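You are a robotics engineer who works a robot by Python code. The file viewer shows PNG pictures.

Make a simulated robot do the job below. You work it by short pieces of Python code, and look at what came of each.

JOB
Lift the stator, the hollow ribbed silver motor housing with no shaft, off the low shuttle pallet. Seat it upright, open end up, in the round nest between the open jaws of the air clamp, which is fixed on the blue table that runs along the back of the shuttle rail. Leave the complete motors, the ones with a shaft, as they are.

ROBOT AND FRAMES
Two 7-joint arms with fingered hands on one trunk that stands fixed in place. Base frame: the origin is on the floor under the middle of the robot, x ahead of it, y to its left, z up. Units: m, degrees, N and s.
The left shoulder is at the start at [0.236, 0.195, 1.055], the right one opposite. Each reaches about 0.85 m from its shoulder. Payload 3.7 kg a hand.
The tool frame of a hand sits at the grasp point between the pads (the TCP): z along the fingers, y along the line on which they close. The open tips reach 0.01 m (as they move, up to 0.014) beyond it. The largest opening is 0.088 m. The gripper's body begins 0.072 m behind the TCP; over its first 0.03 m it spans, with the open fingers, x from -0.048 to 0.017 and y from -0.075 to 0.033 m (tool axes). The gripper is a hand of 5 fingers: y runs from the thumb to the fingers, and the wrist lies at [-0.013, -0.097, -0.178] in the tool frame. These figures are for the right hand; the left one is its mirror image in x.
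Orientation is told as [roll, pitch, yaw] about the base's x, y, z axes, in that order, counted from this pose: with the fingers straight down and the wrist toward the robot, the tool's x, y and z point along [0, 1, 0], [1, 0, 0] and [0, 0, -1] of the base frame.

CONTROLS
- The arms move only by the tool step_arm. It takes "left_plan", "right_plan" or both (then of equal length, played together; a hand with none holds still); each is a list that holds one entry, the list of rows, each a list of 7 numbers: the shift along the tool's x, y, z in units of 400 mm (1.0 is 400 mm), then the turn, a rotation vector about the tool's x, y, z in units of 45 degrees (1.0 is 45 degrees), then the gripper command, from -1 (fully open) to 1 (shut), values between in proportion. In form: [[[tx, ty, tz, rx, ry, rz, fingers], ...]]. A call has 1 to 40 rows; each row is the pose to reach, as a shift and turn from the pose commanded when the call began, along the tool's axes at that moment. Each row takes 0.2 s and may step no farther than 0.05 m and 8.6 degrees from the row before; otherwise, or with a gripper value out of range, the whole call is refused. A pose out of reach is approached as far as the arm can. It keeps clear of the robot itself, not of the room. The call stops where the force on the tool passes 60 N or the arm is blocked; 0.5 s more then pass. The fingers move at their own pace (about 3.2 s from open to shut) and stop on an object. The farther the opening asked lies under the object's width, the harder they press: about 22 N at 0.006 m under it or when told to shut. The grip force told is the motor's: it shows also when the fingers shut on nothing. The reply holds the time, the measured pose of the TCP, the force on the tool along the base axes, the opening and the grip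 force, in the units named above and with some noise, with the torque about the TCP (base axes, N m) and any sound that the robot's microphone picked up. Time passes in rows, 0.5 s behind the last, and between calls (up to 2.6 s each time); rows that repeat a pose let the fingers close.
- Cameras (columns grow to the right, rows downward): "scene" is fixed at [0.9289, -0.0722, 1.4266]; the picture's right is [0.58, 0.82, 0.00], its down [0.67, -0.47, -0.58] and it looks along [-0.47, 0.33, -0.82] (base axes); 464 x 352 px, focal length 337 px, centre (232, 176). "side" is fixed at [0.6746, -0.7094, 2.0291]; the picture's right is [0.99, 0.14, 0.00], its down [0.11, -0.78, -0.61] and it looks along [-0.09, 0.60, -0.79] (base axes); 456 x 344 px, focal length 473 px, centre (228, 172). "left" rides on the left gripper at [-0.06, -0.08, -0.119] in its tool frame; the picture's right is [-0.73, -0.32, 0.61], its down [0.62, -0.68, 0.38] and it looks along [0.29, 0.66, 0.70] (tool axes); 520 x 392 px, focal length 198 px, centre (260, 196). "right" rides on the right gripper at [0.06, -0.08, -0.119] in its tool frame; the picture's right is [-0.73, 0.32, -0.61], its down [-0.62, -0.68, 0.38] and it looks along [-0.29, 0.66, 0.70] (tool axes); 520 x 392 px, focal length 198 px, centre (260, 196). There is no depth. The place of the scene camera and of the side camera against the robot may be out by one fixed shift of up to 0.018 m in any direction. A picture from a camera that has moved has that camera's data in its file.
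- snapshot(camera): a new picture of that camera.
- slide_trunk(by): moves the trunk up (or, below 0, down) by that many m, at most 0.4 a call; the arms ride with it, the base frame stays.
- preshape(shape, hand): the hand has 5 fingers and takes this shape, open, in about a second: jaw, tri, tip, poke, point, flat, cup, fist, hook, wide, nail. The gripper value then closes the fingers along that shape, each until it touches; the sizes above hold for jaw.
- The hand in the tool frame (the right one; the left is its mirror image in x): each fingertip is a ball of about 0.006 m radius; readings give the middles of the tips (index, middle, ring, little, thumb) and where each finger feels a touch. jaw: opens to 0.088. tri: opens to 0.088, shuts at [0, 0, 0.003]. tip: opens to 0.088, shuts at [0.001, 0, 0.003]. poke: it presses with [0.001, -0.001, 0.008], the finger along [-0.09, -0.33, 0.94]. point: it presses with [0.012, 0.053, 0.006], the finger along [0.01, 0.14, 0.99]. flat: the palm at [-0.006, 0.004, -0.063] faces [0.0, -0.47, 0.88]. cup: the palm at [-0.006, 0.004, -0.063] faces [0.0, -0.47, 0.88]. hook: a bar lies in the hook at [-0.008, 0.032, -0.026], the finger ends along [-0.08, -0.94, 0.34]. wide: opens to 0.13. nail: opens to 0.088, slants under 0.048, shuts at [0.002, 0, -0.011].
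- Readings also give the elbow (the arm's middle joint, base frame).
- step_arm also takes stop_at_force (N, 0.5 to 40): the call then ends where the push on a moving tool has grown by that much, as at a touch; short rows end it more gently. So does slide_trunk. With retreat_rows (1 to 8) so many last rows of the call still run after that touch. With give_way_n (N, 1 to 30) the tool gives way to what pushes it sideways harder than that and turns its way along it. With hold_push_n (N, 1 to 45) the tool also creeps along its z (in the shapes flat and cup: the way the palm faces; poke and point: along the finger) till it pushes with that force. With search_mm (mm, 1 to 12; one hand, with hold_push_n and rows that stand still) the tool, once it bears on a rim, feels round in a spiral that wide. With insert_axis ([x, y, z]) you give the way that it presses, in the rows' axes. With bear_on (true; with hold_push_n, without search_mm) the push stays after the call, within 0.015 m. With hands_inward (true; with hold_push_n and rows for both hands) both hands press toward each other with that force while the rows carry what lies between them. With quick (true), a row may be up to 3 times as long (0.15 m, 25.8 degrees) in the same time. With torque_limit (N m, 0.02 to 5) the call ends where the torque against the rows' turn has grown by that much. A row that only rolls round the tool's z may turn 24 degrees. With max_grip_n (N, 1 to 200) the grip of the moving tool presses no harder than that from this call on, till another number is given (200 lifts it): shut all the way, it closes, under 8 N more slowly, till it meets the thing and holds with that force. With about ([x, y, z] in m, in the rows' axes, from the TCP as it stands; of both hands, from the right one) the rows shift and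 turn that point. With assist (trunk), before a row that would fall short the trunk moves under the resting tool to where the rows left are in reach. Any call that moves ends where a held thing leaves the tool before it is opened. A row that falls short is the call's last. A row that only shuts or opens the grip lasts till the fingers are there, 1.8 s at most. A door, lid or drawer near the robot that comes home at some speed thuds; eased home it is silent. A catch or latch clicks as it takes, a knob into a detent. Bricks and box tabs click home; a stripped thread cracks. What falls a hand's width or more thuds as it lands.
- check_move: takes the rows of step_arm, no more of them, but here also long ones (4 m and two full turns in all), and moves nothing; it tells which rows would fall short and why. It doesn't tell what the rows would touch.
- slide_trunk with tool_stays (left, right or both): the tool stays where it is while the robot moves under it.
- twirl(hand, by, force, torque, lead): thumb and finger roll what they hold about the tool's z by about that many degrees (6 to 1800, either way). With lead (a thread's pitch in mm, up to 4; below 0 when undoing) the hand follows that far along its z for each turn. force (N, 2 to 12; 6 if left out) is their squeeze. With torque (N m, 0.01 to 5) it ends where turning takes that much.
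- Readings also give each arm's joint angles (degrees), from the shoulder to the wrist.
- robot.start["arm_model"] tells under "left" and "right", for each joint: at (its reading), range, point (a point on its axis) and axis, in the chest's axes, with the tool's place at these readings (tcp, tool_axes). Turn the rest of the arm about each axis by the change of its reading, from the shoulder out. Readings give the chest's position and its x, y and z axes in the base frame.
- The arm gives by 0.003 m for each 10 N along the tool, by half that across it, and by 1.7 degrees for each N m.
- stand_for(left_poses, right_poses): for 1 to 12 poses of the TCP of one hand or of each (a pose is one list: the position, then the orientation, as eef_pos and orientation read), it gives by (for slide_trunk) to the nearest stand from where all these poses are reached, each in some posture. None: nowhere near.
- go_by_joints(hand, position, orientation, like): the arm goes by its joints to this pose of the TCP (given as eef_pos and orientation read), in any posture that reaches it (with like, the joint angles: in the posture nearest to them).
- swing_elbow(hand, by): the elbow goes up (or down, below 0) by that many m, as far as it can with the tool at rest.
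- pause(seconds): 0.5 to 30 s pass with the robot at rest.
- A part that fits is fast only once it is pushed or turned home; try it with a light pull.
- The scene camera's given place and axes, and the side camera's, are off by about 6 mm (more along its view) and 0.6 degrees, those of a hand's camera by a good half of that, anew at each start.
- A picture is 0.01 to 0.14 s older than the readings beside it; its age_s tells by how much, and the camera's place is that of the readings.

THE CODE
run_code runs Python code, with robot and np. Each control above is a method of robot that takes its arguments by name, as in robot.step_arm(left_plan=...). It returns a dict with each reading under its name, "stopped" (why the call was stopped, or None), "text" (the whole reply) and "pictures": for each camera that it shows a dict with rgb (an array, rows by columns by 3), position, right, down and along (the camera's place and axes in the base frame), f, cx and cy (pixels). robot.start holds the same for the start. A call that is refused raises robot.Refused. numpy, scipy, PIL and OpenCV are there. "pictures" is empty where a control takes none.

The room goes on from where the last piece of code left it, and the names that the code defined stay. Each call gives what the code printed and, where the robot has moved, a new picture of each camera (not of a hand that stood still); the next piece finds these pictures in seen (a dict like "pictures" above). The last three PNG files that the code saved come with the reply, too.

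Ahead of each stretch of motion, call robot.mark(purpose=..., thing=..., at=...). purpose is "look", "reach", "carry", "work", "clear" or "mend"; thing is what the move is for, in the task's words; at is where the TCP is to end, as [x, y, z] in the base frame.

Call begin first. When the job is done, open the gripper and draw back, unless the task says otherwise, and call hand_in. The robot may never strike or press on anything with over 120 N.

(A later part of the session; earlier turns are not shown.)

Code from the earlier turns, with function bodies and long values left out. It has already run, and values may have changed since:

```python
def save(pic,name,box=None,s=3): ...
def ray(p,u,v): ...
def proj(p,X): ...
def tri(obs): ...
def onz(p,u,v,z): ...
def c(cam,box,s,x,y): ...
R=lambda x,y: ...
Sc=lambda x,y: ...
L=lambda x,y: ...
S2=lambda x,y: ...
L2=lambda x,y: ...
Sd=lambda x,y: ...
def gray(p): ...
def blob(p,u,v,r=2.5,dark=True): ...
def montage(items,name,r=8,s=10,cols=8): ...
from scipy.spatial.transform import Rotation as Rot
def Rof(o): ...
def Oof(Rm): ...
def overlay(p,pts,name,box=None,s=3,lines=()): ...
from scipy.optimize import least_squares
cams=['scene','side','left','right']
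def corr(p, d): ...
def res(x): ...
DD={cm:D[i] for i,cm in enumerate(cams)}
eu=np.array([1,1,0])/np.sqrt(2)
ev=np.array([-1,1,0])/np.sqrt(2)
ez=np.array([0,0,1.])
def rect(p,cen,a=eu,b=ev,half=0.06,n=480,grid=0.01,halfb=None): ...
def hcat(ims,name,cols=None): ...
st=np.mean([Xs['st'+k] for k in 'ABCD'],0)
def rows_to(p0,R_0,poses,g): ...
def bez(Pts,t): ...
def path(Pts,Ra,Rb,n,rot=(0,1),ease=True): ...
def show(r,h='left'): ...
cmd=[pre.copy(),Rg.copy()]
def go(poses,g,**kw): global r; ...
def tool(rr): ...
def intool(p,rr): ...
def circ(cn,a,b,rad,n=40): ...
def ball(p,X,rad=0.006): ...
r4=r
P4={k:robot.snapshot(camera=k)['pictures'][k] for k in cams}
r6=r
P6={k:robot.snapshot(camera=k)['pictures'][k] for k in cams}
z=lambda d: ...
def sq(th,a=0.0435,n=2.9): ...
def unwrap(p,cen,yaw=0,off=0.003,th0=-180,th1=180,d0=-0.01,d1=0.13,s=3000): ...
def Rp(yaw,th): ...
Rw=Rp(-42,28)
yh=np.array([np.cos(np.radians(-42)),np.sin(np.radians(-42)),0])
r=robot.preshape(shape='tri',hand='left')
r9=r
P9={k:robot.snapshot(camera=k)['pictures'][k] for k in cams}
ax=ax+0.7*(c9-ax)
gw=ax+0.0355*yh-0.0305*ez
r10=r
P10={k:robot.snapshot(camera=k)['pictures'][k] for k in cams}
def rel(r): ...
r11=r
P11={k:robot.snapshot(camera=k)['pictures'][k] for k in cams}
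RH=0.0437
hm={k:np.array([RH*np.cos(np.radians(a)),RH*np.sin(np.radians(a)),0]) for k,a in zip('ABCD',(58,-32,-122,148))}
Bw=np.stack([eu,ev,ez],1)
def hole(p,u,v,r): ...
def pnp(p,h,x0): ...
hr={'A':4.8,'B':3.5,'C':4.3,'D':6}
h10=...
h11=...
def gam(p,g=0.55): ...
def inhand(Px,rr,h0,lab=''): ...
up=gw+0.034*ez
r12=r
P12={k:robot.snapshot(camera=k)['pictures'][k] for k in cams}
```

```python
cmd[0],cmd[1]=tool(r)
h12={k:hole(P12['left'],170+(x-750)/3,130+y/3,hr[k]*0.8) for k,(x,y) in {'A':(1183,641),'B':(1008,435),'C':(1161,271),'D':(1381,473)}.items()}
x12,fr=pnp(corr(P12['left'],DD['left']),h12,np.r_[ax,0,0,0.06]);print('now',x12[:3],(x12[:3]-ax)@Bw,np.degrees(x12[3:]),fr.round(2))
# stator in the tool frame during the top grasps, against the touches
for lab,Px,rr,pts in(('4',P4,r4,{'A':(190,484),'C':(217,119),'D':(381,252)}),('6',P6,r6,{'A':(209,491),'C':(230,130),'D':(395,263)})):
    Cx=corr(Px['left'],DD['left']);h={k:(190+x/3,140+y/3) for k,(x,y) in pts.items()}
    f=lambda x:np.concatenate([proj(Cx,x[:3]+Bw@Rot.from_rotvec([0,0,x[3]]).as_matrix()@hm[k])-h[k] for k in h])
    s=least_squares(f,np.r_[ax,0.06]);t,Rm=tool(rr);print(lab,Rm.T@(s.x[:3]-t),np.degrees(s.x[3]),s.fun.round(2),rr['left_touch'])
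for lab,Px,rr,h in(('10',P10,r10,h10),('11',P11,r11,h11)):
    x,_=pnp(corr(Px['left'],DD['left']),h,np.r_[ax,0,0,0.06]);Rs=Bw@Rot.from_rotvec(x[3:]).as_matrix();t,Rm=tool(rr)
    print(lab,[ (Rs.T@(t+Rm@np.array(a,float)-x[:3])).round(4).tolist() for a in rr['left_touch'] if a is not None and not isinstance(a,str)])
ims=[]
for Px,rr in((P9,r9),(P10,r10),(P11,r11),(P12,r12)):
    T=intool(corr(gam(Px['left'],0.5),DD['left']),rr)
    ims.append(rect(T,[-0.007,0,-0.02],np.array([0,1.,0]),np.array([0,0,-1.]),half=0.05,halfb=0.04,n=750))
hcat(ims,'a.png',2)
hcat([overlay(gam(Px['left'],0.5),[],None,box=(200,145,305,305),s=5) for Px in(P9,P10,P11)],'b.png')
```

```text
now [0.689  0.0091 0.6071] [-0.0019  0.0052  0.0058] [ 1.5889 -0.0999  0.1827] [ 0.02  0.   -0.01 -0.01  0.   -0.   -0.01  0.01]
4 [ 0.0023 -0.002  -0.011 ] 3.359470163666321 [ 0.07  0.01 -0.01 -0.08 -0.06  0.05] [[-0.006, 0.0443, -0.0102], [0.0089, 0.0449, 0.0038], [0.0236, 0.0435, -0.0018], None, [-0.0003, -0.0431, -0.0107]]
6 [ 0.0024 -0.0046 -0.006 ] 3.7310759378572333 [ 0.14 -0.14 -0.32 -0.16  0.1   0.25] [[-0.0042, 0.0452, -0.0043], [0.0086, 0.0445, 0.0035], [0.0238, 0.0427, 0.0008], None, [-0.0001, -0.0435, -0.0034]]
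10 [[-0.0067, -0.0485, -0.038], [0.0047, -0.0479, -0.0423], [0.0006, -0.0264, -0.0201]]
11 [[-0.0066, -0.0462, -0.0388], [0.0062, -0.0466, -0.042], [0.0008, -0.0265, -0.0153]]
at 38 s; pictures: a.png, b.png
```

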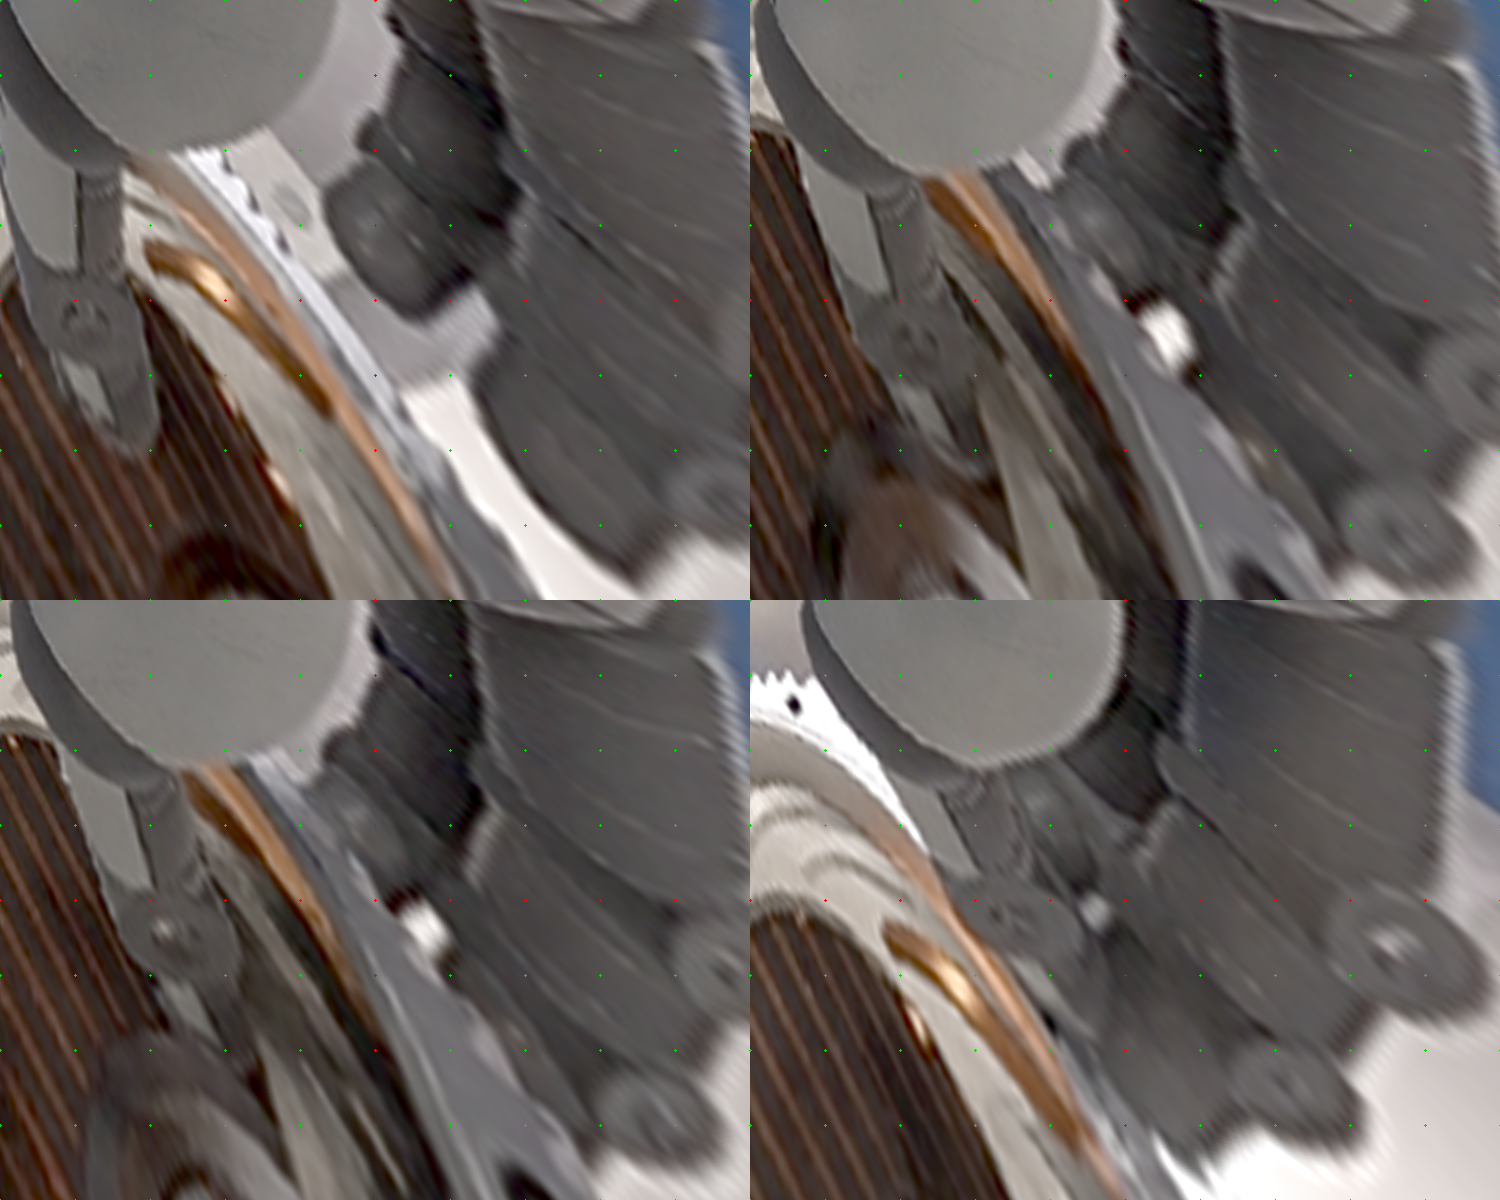

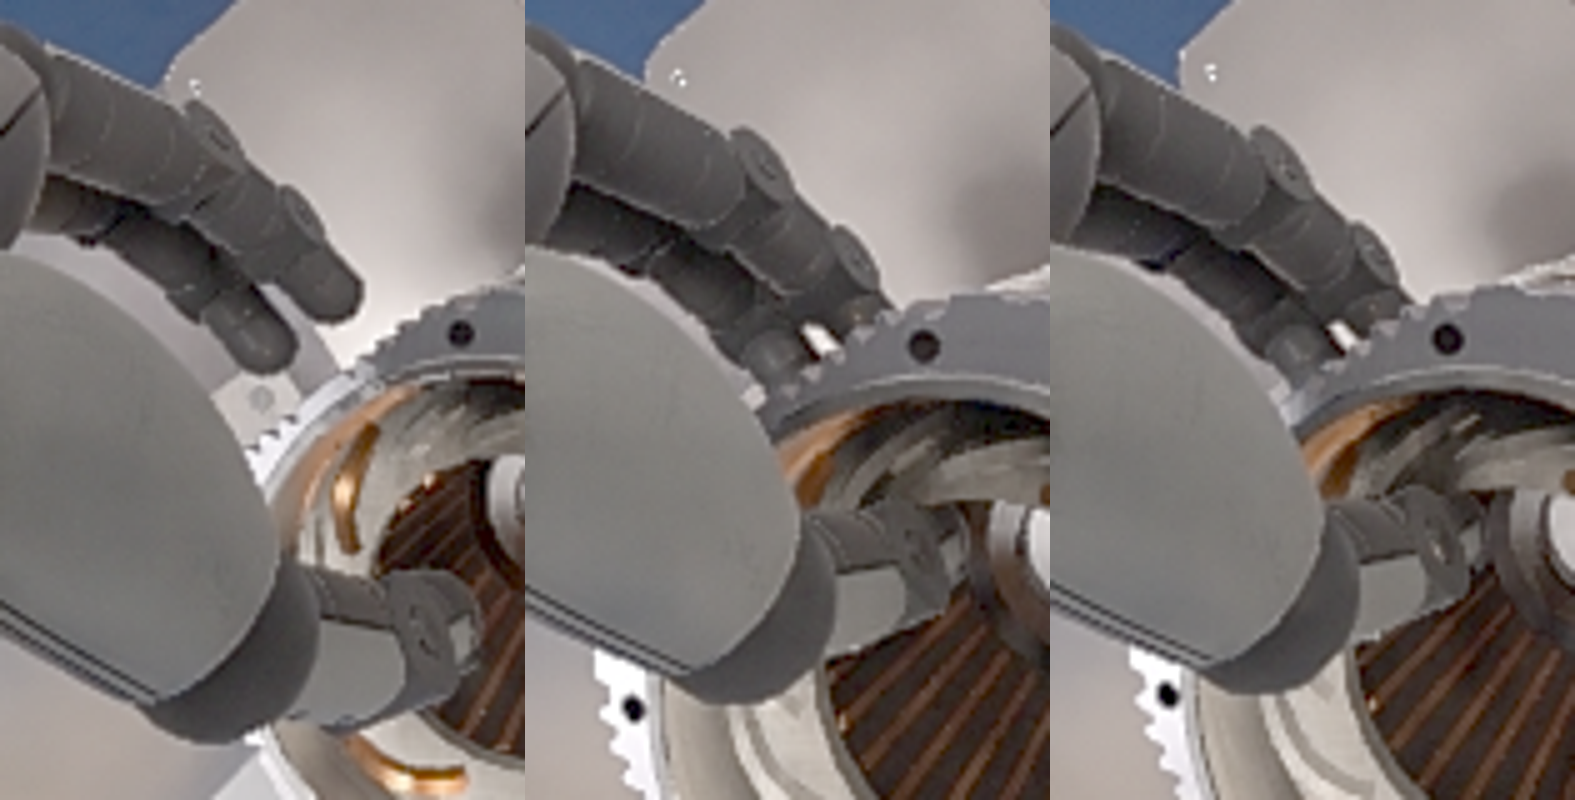

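```python
ax=x12[:3]-0.0008*ez;Rs=Bw@Rot.from_rotvec(x12[3:]).as_matrix()
yh=-ev;xh=eu
Rw=Rp(-45,23.5)
gw=ax+Rs@np.array([0,-0.0365,-0.030])
print(gw)
robot.mark(purpose='mend',thing='stator',at=[float(a) for a in gw])
p0=cmd[0].copy();hov=gw+0.032*ez+0.002*yh
go(path([p0,hov],cmd[1],Rw,5),0.12)
assert r['left_opening']>0.034 and not r['stopped']
go(path([hov,gw+0.015*ez,gw],Rw,Rw,4,ease=False),0.12,stop_at_force=4)
if r['stopped']: cmd[0],cmd[1]=tool(r)
else: go([(gw,Rw)]*3,1,max_grip_n=60)
r13=r;P13={k:robot.snapshot(camera=k)['pictures'][k] for k in cams}
rel(r)
overlay(gam(P13['left'],0.7),[],'a.png',box=(170,130,420,392),s=4)
```

```text
[ 0.7143 -0.016   0.5753]
clock: 39.2
left_eef_pos: [0.7147, -0.0159, 0.6036]
left_orientation: [-0.1, 23.4, -44.7]
left_wrist_force: [0.7, -0.6, -0.1]
left_moment: [-0.05, 0.0, 0.01]
left_opening: 0.0385
left_gripper_force: 0.0
left_shape: tri
left_fingertips: [[-0.007, 0.0264, 0.0028], [0.0085, 0.0261, 0.0027], [0.0203, -0.0058, -0.0464], [0.0307, -0.007, -0.0522], [-0.0005, -0.0269, 0.0019]]
left_touch: [[-0.0069, 0.0215, 0.0047], [0.0079, 0.0206, 0.0052], -, -, -]
left_joint angles: [79.2, 3.4, -47.0, 66.2, 31.3, -79.9, -4.6]
left_elbow: [0.4622, 0.1925, 0.8105]
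right_eef_pos: [0.6092, -0.0169, 0.8732]
right_wrist_force: [-0.3, 0.1, 0.4]
right_elbow: [0.5216, -0.3132, 0.9307]
left joints allow a turn about the tool's z of: [50.0, -90.0]
trunk travel left (down, up): [-0.085, 0.33]
chest position: [0.2206, -0.0008, 1.0682]
chest axes: [[0.7733, 0.0, -0.6341], [0.0, 1.0, 0.0001], [0.6341, -0.0001, 0.7733]]
clock: 41.1
left_eef_pos: [0.7146, -0.0165, 0.5798]
left_orientation: [-0.1, 23.4, -44.7]
left_wrist_force: [1.0, -0.2, 1.9]
left_moment: [-0.01, -0.04, -0.01]
left_opening: 0.0391
left_gripper_force: 0.0
left_shape: tri
left_fingertips: [[-0.0069, 0.025, 0.0027], [0.0077, 0.0248, 0.0031], [0.0203, -0.0058, -0.0464], [0.0307, -0.007, -0.0522], [-0.0005, -0.0269, 0.0019]]
left_touch: [-, -, [0.0219, 0.0071, -0.0248], -, -]
left_joint angles: [78.6, 2.5, -47.3, 61.9, 30.7, -76.1, -6.1]
left_elbow: [0.4597, 0.1869, 0.8085]
right_eef_pos: [0.6091, -0.017, 0.8734]
right_wrist_force: [0.8, 0.6, 0.2]
right_elbow: [0.5216, -0.3132, 0.9307]
left joints allow a turn about the tool's z of: [40.0, -90.0]
trunk travel left (down, up): [-0.085, 0.331]
chest position: [0.2205, -0.0007, 1.0682]
chest axes: [[0.7733, 0.0, -0.634], [0.0, 1.0, 0.0], [0.634, 0.0, 0.7733]]
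stopped in row 4 (left hand): the force on the tool changed by as much as was asked; the commanded pose now lies on the row's line, as far along as the tool got
tips [[-0.0068, 0.0581, -0.0389], [0.0078, 0.0577, -0.0392], [0.0205, 0.0492, 0.0184], [0.0309, 0.0504, 0.0242], [-0.0006, 0.0108, -0.0175]]
touch 2 [ 0.022   0.0525 -0.0066]
at 41 s; pictures: scene, left, side, a.png
```

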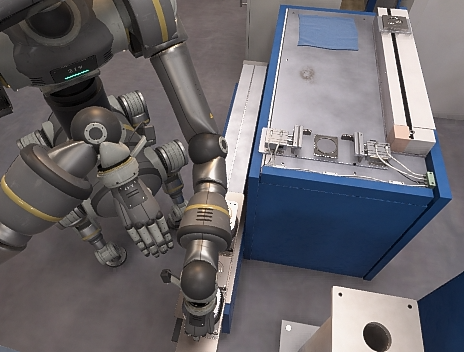

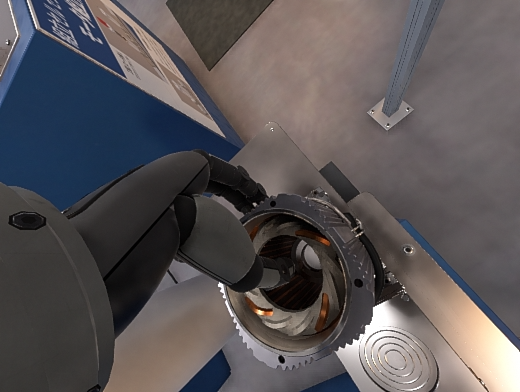

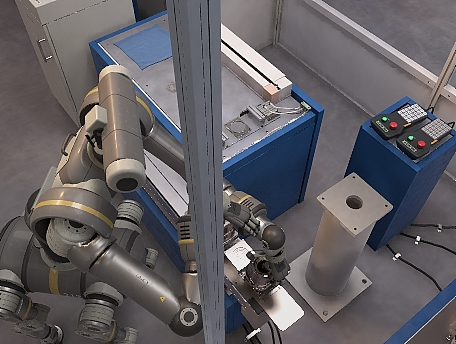

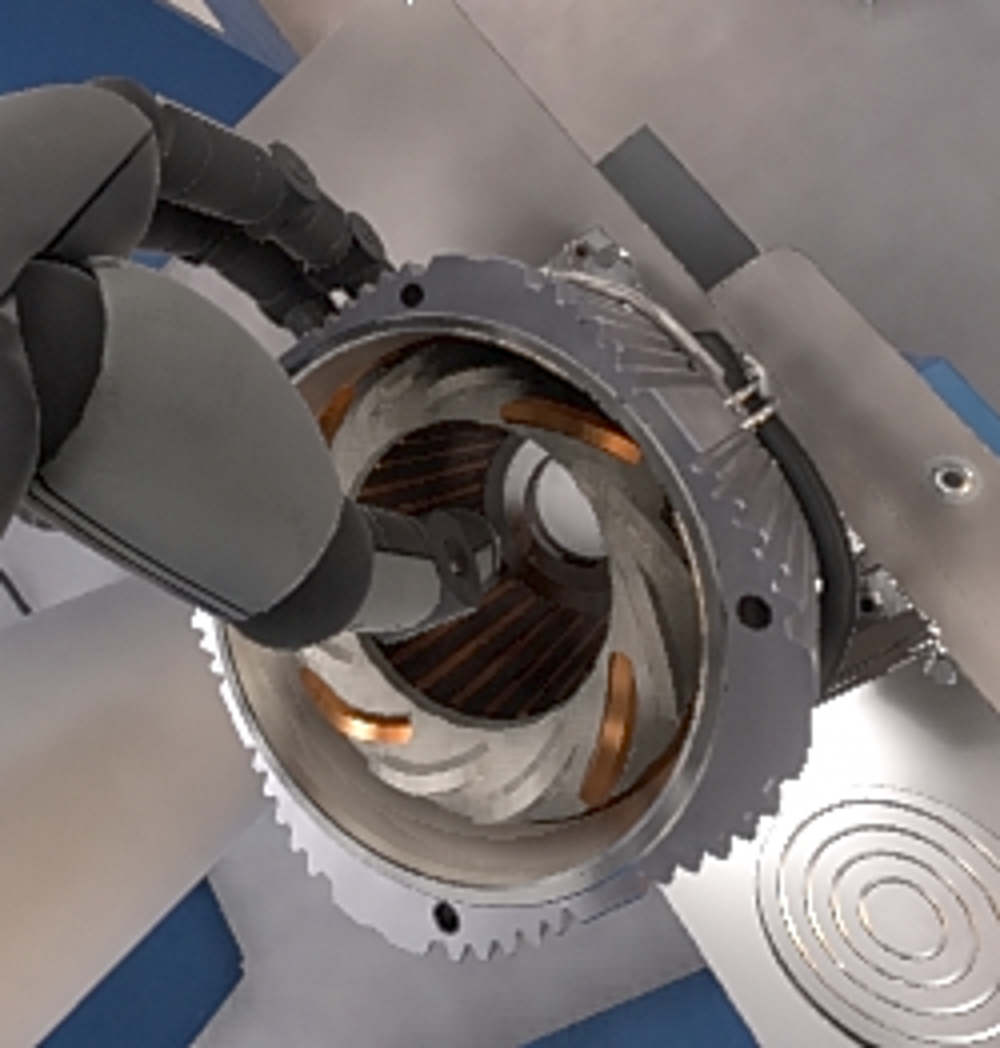

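```python
h13={k:hole(P13['left'],170+x/4,130+y/4,hr[k]*0.9) for k,(x,y) in {'A':(446,916),'C':(412,294),'D':(754,612)}.items()}
x13,fr=pnp(corr(P13['left'],DD['left']),h13,np.r_[ax-0.008*ev,0.1,0,0.0]);print('now',x13[:3],(x13[:3]-ax)@Bw,np.degrees(x13[3:]),fr.round(2))
Rs13=Bw@Rot.from_rotvec(x13[3:]).as_matrix()
print('bottom',(x13[:3]-0.107*Rs13[:,2]-st)@Bw,'before',(x12[:3]-0.107*Rs[:,2]-st)@Bw)
def outline(top,Rs,d=0,n=60):
    th=np.linspace(0,2*np.pi,n);rr=sq(th);return top+np.stack([rr*np.cos(th),rr*np.sin(th),-d+0*th],1)@Rs.T
def model(top,Rs): return [outline(top,Rs),circ(top,Rs[:,0],Rs[:,1],.0378),circ(top-.019*Rs[:,2],Rs[:,0],Rs[:,1],.023),circ(top-.095*Rs[:,2],Rs[:,0],Rs[:,1],.0135),outline(top,Rs,0.102)]
hcat([overlay(corr(gam(P13['left'],0.7),DD['left']),[],None,box=(190,150,420,392),s=3,lines=model(x13[:3],Rs13)),overlay(corr(gam(P12['left'],0.7),DD['left']),[],None,box=(190,150,420,392),s=3,lines=model(x12[:3],Rs))],'a.png')
hcat([overlay(corr(gam(P13['side'],0.7),DD['side']),[],None,box=(215,210,315,335),s=7,lines=model(x13[:3],Rs13)[::4]),overlay(corr(gam(P12['side'],0.7),DD['side']),[],None,box=(215,210,315,335),s=7,lines=model(x12[:3],Rs)[::4])],'b.png')
```

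```text
now [0.6938 0.0056 0.6073] [ 0.0009 -0.0059  0.001 ] [4.7569 1.0254 0.1907] [-0. -0.  0. -0.  0.  0.]
bottom [ 0.0001  0.0087 -0.099 ] before [ 0.0014  0.0087 -0.0996]
at 41 s; pictures: a.png, b.png
```

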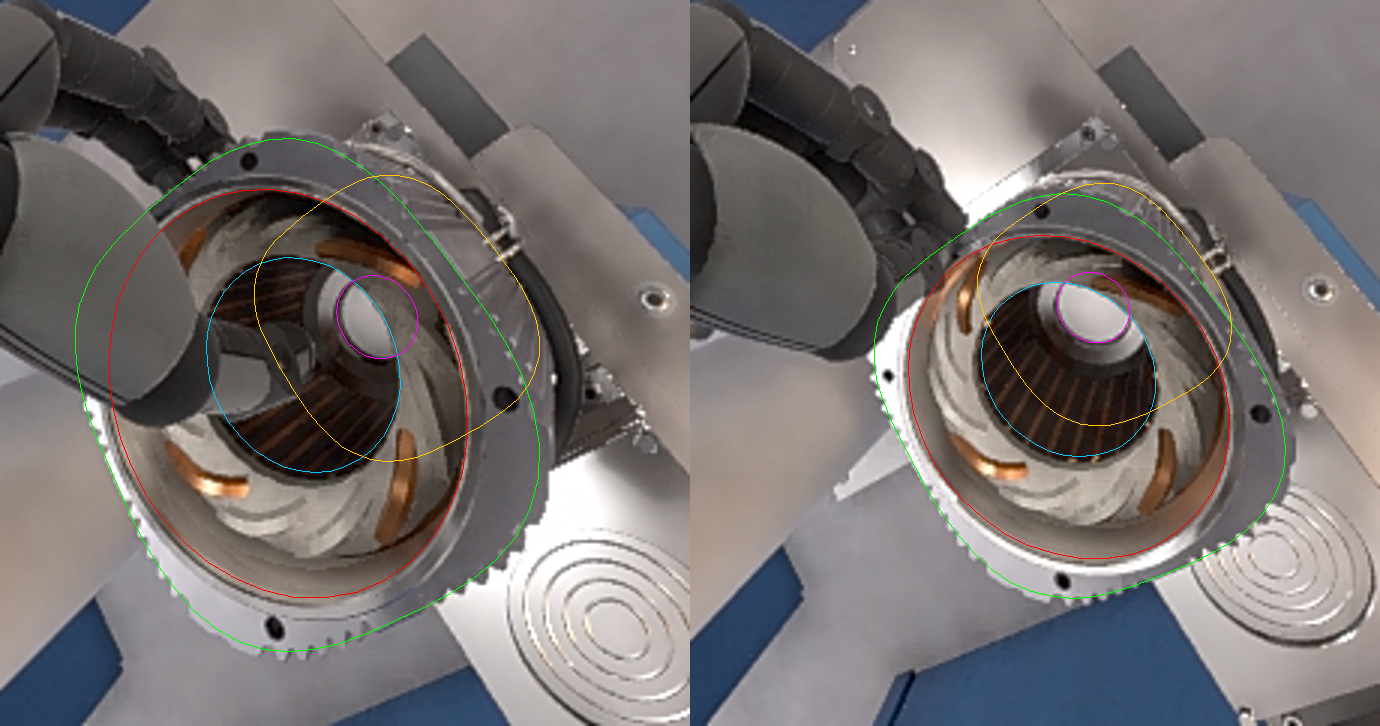

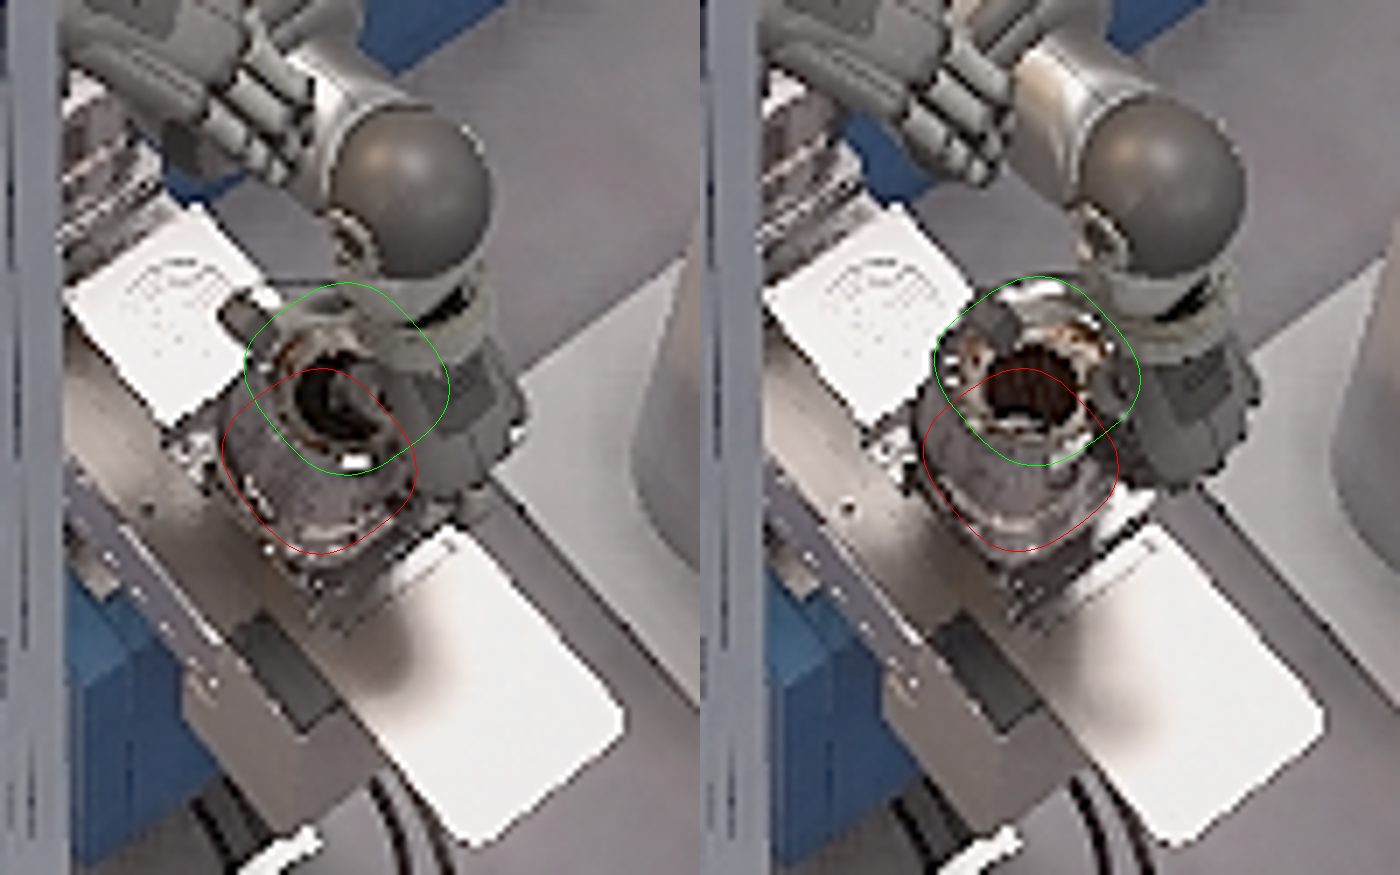

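```python
from scipy.ndimage import map_coordinates,gaussian_filter1d
def edges(p,top,Rs,rad,dep,sign,a0,a1,rng=5,n=24):
    g=gray(gam(p,0.7));th=np.radians(np.linspace(a0,a1,n));out=[]
    for a in th:
        e=np.cos(a)*Rs[:,0]+np.sin(a)*Rs[:,1];X=top-dep*Rs[:,2]+rad*e
        u=proj(p,X);nn=proj(p,X+1e-4*e)-u;nn/=np.linalg.norm(nn)
        s=np.arange(-rng,rng,0.1);pts=u+s[:,None]*nn
        v=map_coordinates(g,[pts[:,1]-.5,pts[:,0]-.5],order=1);dv=sign*np.gradient(gaussian_filter1d(v,5))
        out.append(pts[np.argmax(dv)])
    return np.array(out)
def cres(p,top,Rs,rad,dep,pts):
    cn=top-dep*Rs[:,2];out=[]
    for u,v in pts:
        o,d=ray(p,u,v);X=o+d*((cn-o)@Rs[:,2])/(d@Rs[:,2]);out.append((np.linalg.norm(X-cn)-rad)*p['f']/np.linalg.norm(X-o))
    return np.array(out)
toR=lambda x:Bw@Rot.from_rotvec(x[3:]).as_matrix()
cal=[]
for Px,h in((P10,h10),(P11,h11),(P12,h12)):
    p=corr(Px['left'],DD['left']);x,_=pnp(p,h,np.r_[ax,0,0,0.06])
    cal.append((p,x,edges(p,x[:3],toR(x),.023,.019,1,20,80,3),edges(p,x[:3],toR(x),.0135,.095,-1,-40,90,3)))
for i,x0 in((2,[.023,.019]),(3,[.0135,.095])):
    s=least_squares(lambda q:np.concatenate([cres(a[0],a[1][:3],toR(a[1]),q[0],q[1],a[i]) for a in cal]),x0,loss='soft_l1',f_scale=0.3,x_scale=0.01)
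    print(s.x,np.abs(s.fun).mean())
    if i==2: cB=s.x
    else: cD=s.x
def fit(p,h,x):
    for rng in(5,3,2):
        e1=edges(p,x[:3],toR(x),*cB,1,20,80,rng);e2=edges(p,x[:3],toR(x),*cD,-1,-60,60,rng)
        f=lambda x:np.concatenate([3*(proj(p,x[:3]+toR(x)@hm[k])-h[k]) for k in h]+[.3*cres(p,x[:3],toR(x),*cB,e1),.5*cres(p,x[:3],toR(x),*cD,e2)])
        s=least_squares(f,x,loss='soft_l1',f_scale=0.3,x_scale=[.01]*3+[.1]*3);x=s.x
    return x,s.fun
p=corr(P13['left'],DD['left'])
print(h13)
h13={k:(170+x/4,130+y/4) for k,(x,y) in {'A':(446,916),'C':(412,294),'D':(754,612)}.items()};print(h13)
x13,fr=fit(p,h13,x13);print(x13[:3],(x13[:3]-ax)@Bw,np.degrees(x13[3:]),fr.round(1))
Rs13=toR(x13);t,Rm=tool(r13)
print('ring touch in stator',Rs13.T@(t+Rm@np.array(r13['left_touch'][2])-x13[:3]),'bottom',(x13[:3]-0.107*Rs13[:,2]-st)@Bw)
def model(top,Rs): return [outline(top,Rs),circ(top,Rs[:,0],Rs[:,1],.0378),circ(top-cB[1]*Rs[:,2],Rs[:,0],Rs[:,1],cB[0]),circ(top-cD[1]*Rs[:,2],Rs[:,0],Rs[:,1],cD[0]),outline(top,Rs,0.102)]
overlay(gam(p,0.7),[],'a.png',box=(190,150,420,392),s=5,lines=model(x13[:3],Rs13))
```

```text
[0.0236 0.0173] 0.18175300814477846
[0.0133 0.0967] 0.13182856628750234
{'A': (np.float64(281.65336150503754), np.float64(359.5002124814974)), 'C': (np.float64(272.98508162882337), np.float64(203.900788140364)), 'D': (np.float64(358.55305661106945), np.float64(283.1352218562006))}
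{'A': (281.5, 359.0), 'C': (273.0, 203.5), 'D': (358.5, 283.0)}
[0.6938 0.0054 0.6073] [ 0.0008 -0.0061  0.001 ] [5.2699 1.5329 0.1795] [-0.1  0.7  0.2  0.1 -0.1 -0.1  0.1  0.1  0.2  0.2  0.1  0.2  0.2  0.2
  0.2  0.2  0.1  0.2  0.2  0.2  0.2  0.2  0.2  0.2  0.2  0.2  0.2 -0.1
  0.2  0.2 -0.  -0.  -0.1  0.   0.  -0.   0.  -0.1 -0.1 -0.  -0.1 -0.
 -0.1  0.   0.   0.   0.1  0.   0.1 -0.   0.1  0.1  0.1  0.1]
ring touch in stator [ 0.0213 -0.0469 -0.0027] bottom [-0.0009  0.0095 -0.0989]
at 41 s; pictures: a.png
```

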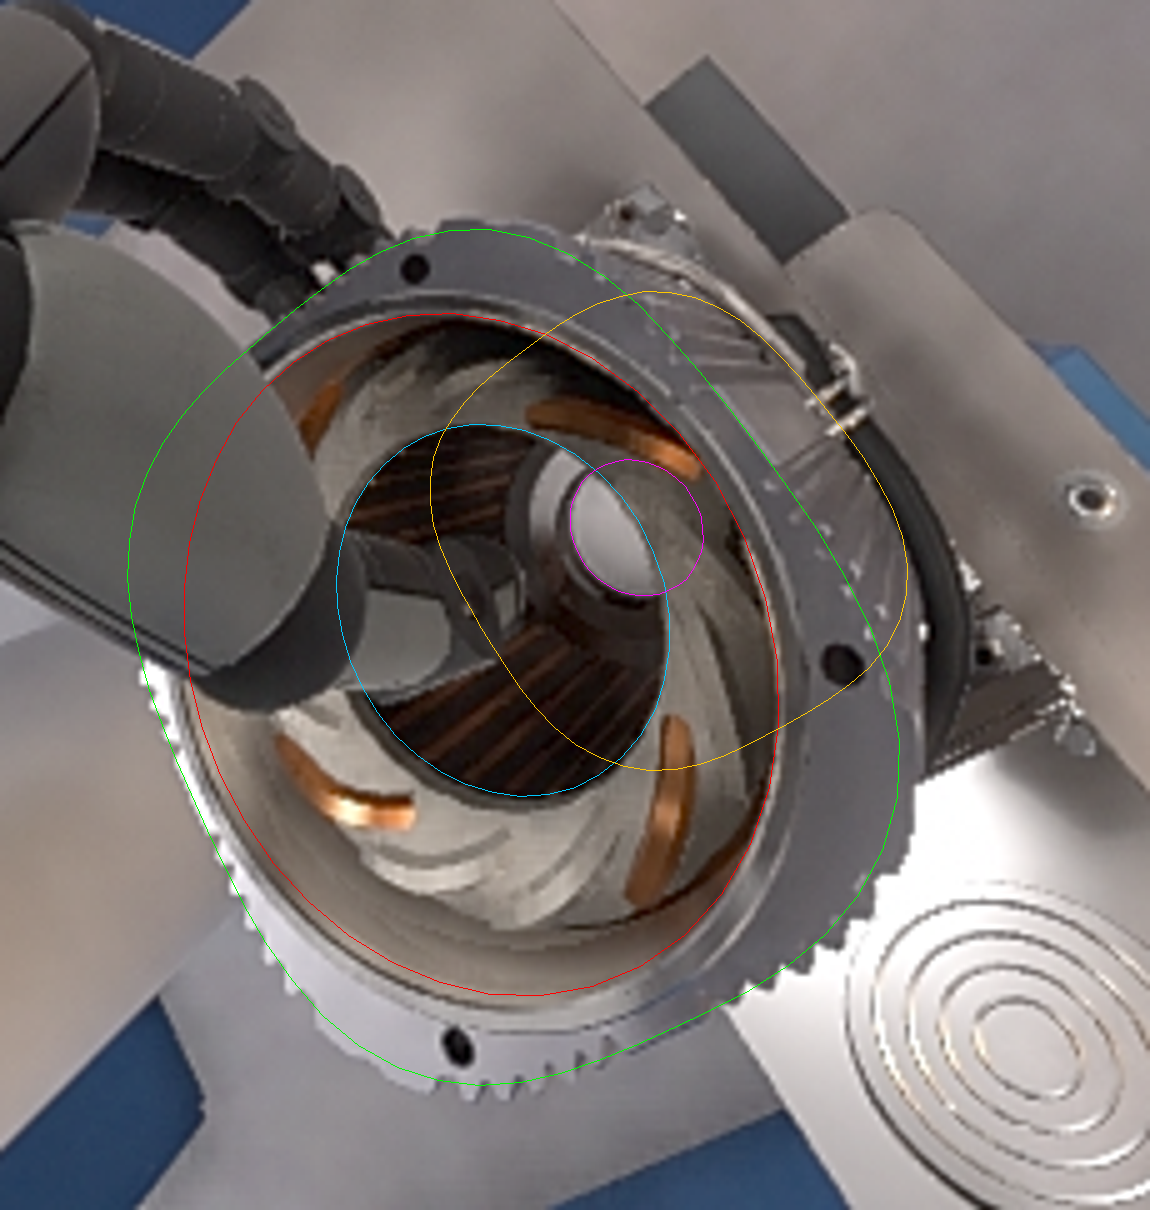

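```python
Rw=Rs13@Bw.T@Rp(-45,20)
gw=x13[:3]+Rs13@np.array([0,-0.0385,-0.0305])
print(gw,Oof(Rw),cmd[0])
robot.mark(purpose='mend',thing='stator',at=[float(a) for a in gw])
mid=gw+0.002*ez
go([(mid,Rw),(gw,Rw),(gw,Rw),(gw,Rw),(gw,Rw)],[0.12,0.2,1,1,1],max_grip_n=60)
def snap(): return {k:robot.snapshot(camera=k)['pictures'][k] for k in cams}
def track(Px,rr,guess,name='a.png'):
    # guess: the stator's top and axes in the tool frame
    p=corr(Px['left'],DD['left']);t,Rm=tool(rr);g=gray(p)
    top=t+Rm@guess[0];Rs=Rm@guess[1];h={}
    for k in hm:
        u,v=proj(p,top+Rs@hm[k]);rad=hr[k]*0.62;best=None
        yy,xx=np.mgrid[-9:10,-9:10];d=np.hypot(xx,yy)
        for du in range(-10,11):
            for dv in range(-10,11):
                x0=int(u)+du;y0=int(v)+dv
                if y0+10>g.shape[0]: continue
                w=g[y0-9:y0+10,x0-9:x0+10];sc=(np.percentile(w[(d>rad+1.5)&(d<rad+3)],15)+6)/(w[d<rad-0.6].mean()+6)
                if best is None or sc>best[0]: best=(sc,x0+.5,y0+.5)
        if best and best[0]>2: h[k]=hole(p,best[1],best[2],hr[k])
    x=np.r_[top,Rot.from_matrix(Bw.T@Rs).as_rotvec()]
    x,_=pnp(p,h,x);x,fr=fit(p,h,x);top=x[:3];Rs=toR(x)
    print(list(h),'top',top,'tilt',np.degrees(x[3:]).round(2),'TCP in stator',Rs.T@(t-top),'rel',Oof(Bw@Rs.T@Rm).round(2),'res',np.abs(fr).mean().round(2))
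    print(' tips',[(Rs.T@(t+Rm@np.array(rr['left_fingertips'][i])-top)).round(4).tolist() for i in(0,1,4)])
    print(' touch',[None if a is None else (Rs.T@(t+Rm@np.array(a,float)-top)).round(4).tolist() for a in rr.get('left_touch') or []])
    if name: overlay(gam(p,0.7),[],name,box=(190,150,420,392),s=3,lines=model(top,Rs)[:4])
    return (Rm.T@(top-t),Rm.T@Rs),top,Rs
r14=r;P14=snap()
G14,top14,Rs14=track(P14,r14,(Rw.T@(x13[:3]-gw),Rw.T@Rs13))
```

```text
[ 0.7184 -0.0203  0.5734] [ -1.6835  25.264  -45.469 ] [ 0.7146 -0.0165  0.5798]
clock: 43.3
left_eef_pos: [0.7186, -0.0197, 0.5742]
left_orientation: [-1.5, 24.5, -45.9]
left_wrist_force: [2.7, 0.2, 1.7]
left_mean force: [3.33, -1.39, 1.67]
left_moment: [-0.2, -0.24, 0.0]
left_opening: 0.0174
left_gripper_force: 22.2
left_shape: tri
left_fingertips: [[-0.0068, 0.0141, 0.0025], [0.0066, 0.0137, 0.0026], [0.0213, -0.0057, -0.0513], [0.03, -0.0074, -0.0562], [-0.0003, -0.0152, 0.002]]
left_touch: [[-0.0069, 0.0112, 0.0038], [0.0051, 0.0122, 0.007], -, -, [0.0004, -0.0124, 0.0004]]
left_joint angles: [80.2, 0.5, -47.0, 56.5, 32.1, -75.1, -8.3]
left_elbow: [0.4669, 0.1758, 0.8182]
right_eef_pos: [0.6084, -0.0173, 0.8724]
right_wrist_force: [0.1, 0.4, 0.2]
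right_elbow: [0.5216, -0.3132, 0.9307]
left joints allow a turn about the tool's z of: [30.0, -80.0]
trunk travel left (down, up): [-0.085, 0.331]
chest position: [0.2206, -0.0007, 1.0682]
chest axes: [[0.7732, 0.0, -0.6341], [0.0, 1.0, 0.0], [0.6341, 0.0, 0.7732]]
['A', 'B', 'C', 'D'] top [0.6957 0.0052 0.6051] tilt [5.3  1.51 0.36] TCP in stator [-0.0009 -0.0365 -0.0277] rel [  0.21  19.22 -45.63] res 0.13
 tips [[-0.0078, -0.0489, -0.0347], [0.0056, -0.0486, -0.0346], [-0.001, -0.0215, -0.0246]]
 touch [[-0.0079, -0.0457, -0.035], [0.0041, -0.0458, -0.0383], None, None, [-0.0004, -0.0247, -0.024]]
at 43 s; pictures: scene, left, side, a.png
```

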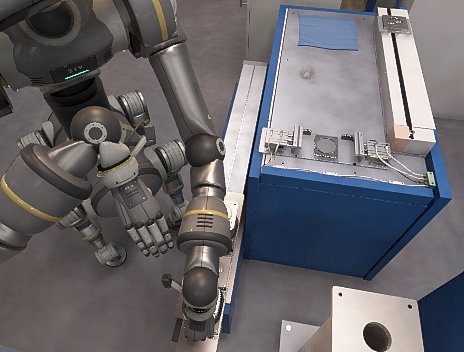

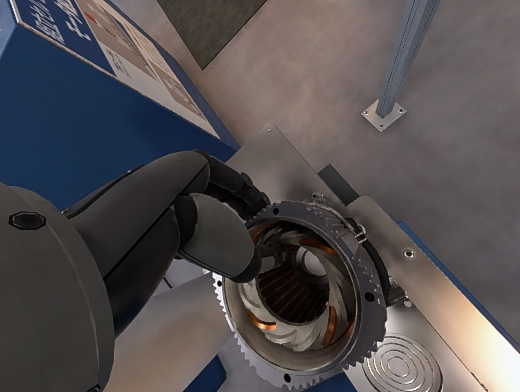

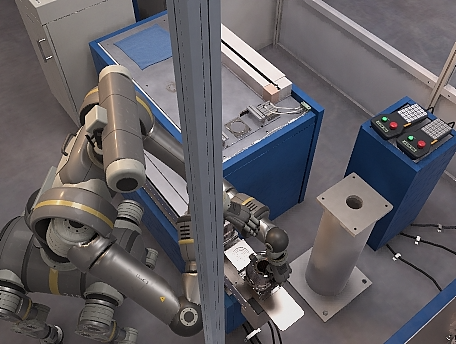

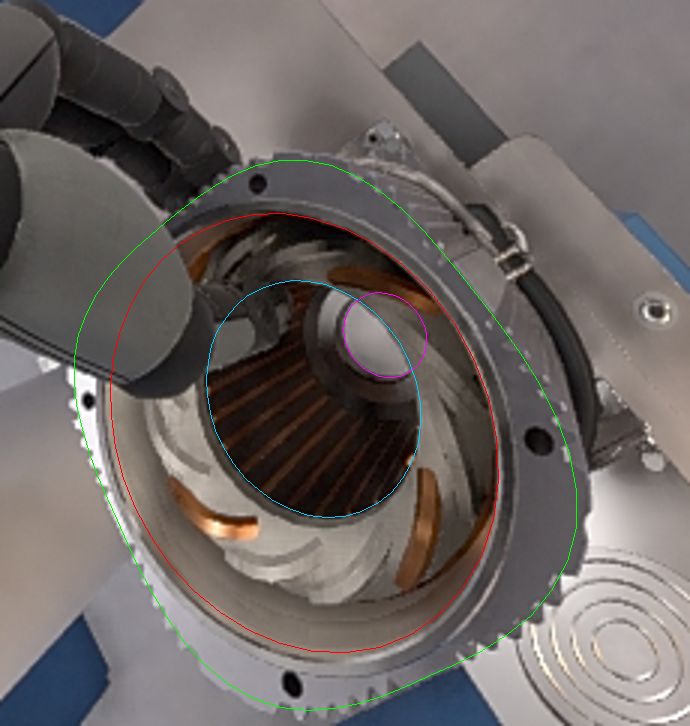

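```python
piv=top14+Rs14@np.array([0,0.040,-0.103])
Rs_t=Rot.from_rotvec(-np.radians(29.5)*eu).as_matrix()@Bw
rv=Rot.from_matrix(Rs_t@Rs14.T).as_rotvec()
n=17;poses=[]
ss=lambda x:(lambda y:y*y*(3-2*y))(np.clip(x,0,1))
for i in range(1,n+1):
    Q=Rot.from_rotvec(rv*ss(i/13)).as_matrix()
    poses.append((piv+Q@(cmd[0]-piv)+ez*(0.001*ss(i/3)+0.012*ss((i-9)/8)),Q@cmd[1]))
print(poses[-1][0],Oof(poses[-1][1]))
chk=robot.check_move(left_plan=rows_to(cmd[0],cmd[1],poses,1))['text'];print(chk);assert chk.startswith('every row')
robot.mark(purpose='carry',thing='stator',at=[float(a) for a in poses[-1][0]])
go(poses,1)
r15=r;P15=snap()
if not r['stopped']: G15,top15,Rs15=track(P15,r15,G14)
hcat([overlay(gam(P15['side'],.7),[],None,box=(215,190,315,335),s=6),overlay(gam(P15['scene'],.7),[],None,box=(150,220,270,352),s=6)],'b.png')
```

```text
[0.6791 0.0157 0.622 ] [  0.0837  -9.5309 -45.18  ]
every row is in reach
left fingertips at the last pose, as now bent (base frame): [[0.683, 0.002, 0.621], [0.693, 0.011, 0.621], [0.682, 0.042, 0.672], [0.688, 0.049, 0.676], [0.667, 0.027, 0.617]]
clock: 46.8
left_eef_pos: [0.6774, 0.0178, 0.6214]
left_orientation: [0.1, -9.7, -45.6]
left_wrist_force: [-0.5, -0.2, -16.1]
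left_moment: [-0.2, -0.18, -0.02]
left_opening: 0.0134
left_gripper_force: 22.3
left_shape: tri
left_fingertips: [[-0.0072, 0.0128, 0.0022], [0.0082, 0.0124, 0.0032], [0.0209, -0.0031, -0.0548], [0.0313, -0.0056, -0.0593], [-0.0015, -0.0158, 0.0033]]
left_touch: [[-0.0064, 0.0089, 0.004], [0.0057, 0.0093, 0.0061], -, -, [-0.0006, -0.0137, -0.0014]]
left_joint angles: [56.4, 21.5, -38.2, 99.0, 33.3, -52.2, -8.0]
left_elbow: [0.351, 0.2997, 0.7587]
right_eef_pos: [0.6084, -0.0174, 0.8727]
right_wrist_force: [0.3, 0.1, 0.7]
right_elbow: [0.5216, -0.3132, 0.9307]
left joints allow a turn about the tool's z of: [170.0, -90.0]
trunk travel left (down, up): [-0.085, 0.331]
chest position: [0.2213, 0.0001, 1.0684]
chest axes: [[0.7723, -0.0001, -0.6352], [0.0, 1.0, -0.0001], [0.6352, 0.0001, 0.7723]]
['A', 'B', 'C', 'D'] top [0.6459 0.0481 0.6265] tilt [-26.    -0.61   2.7 ] TCP in stator [-0.0012 -0.0371 -0.0237] rel [ -1.42  16.26 -48.43] res 0.21
 tips [[-0.0092, -0.0483, -0.0293], [0.0062, -0.0485, -0.0305], [-0.0018, -0.0209, -0.0224]]
 touch [[-0.0082, -0.0441, -0.0299], [0.0039, -0.0446, -0.0323], None, None, [-0.001, -0.0243, -0.0185]]
at 47 s; pictures: scene, left, side, a.png, b.png
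```

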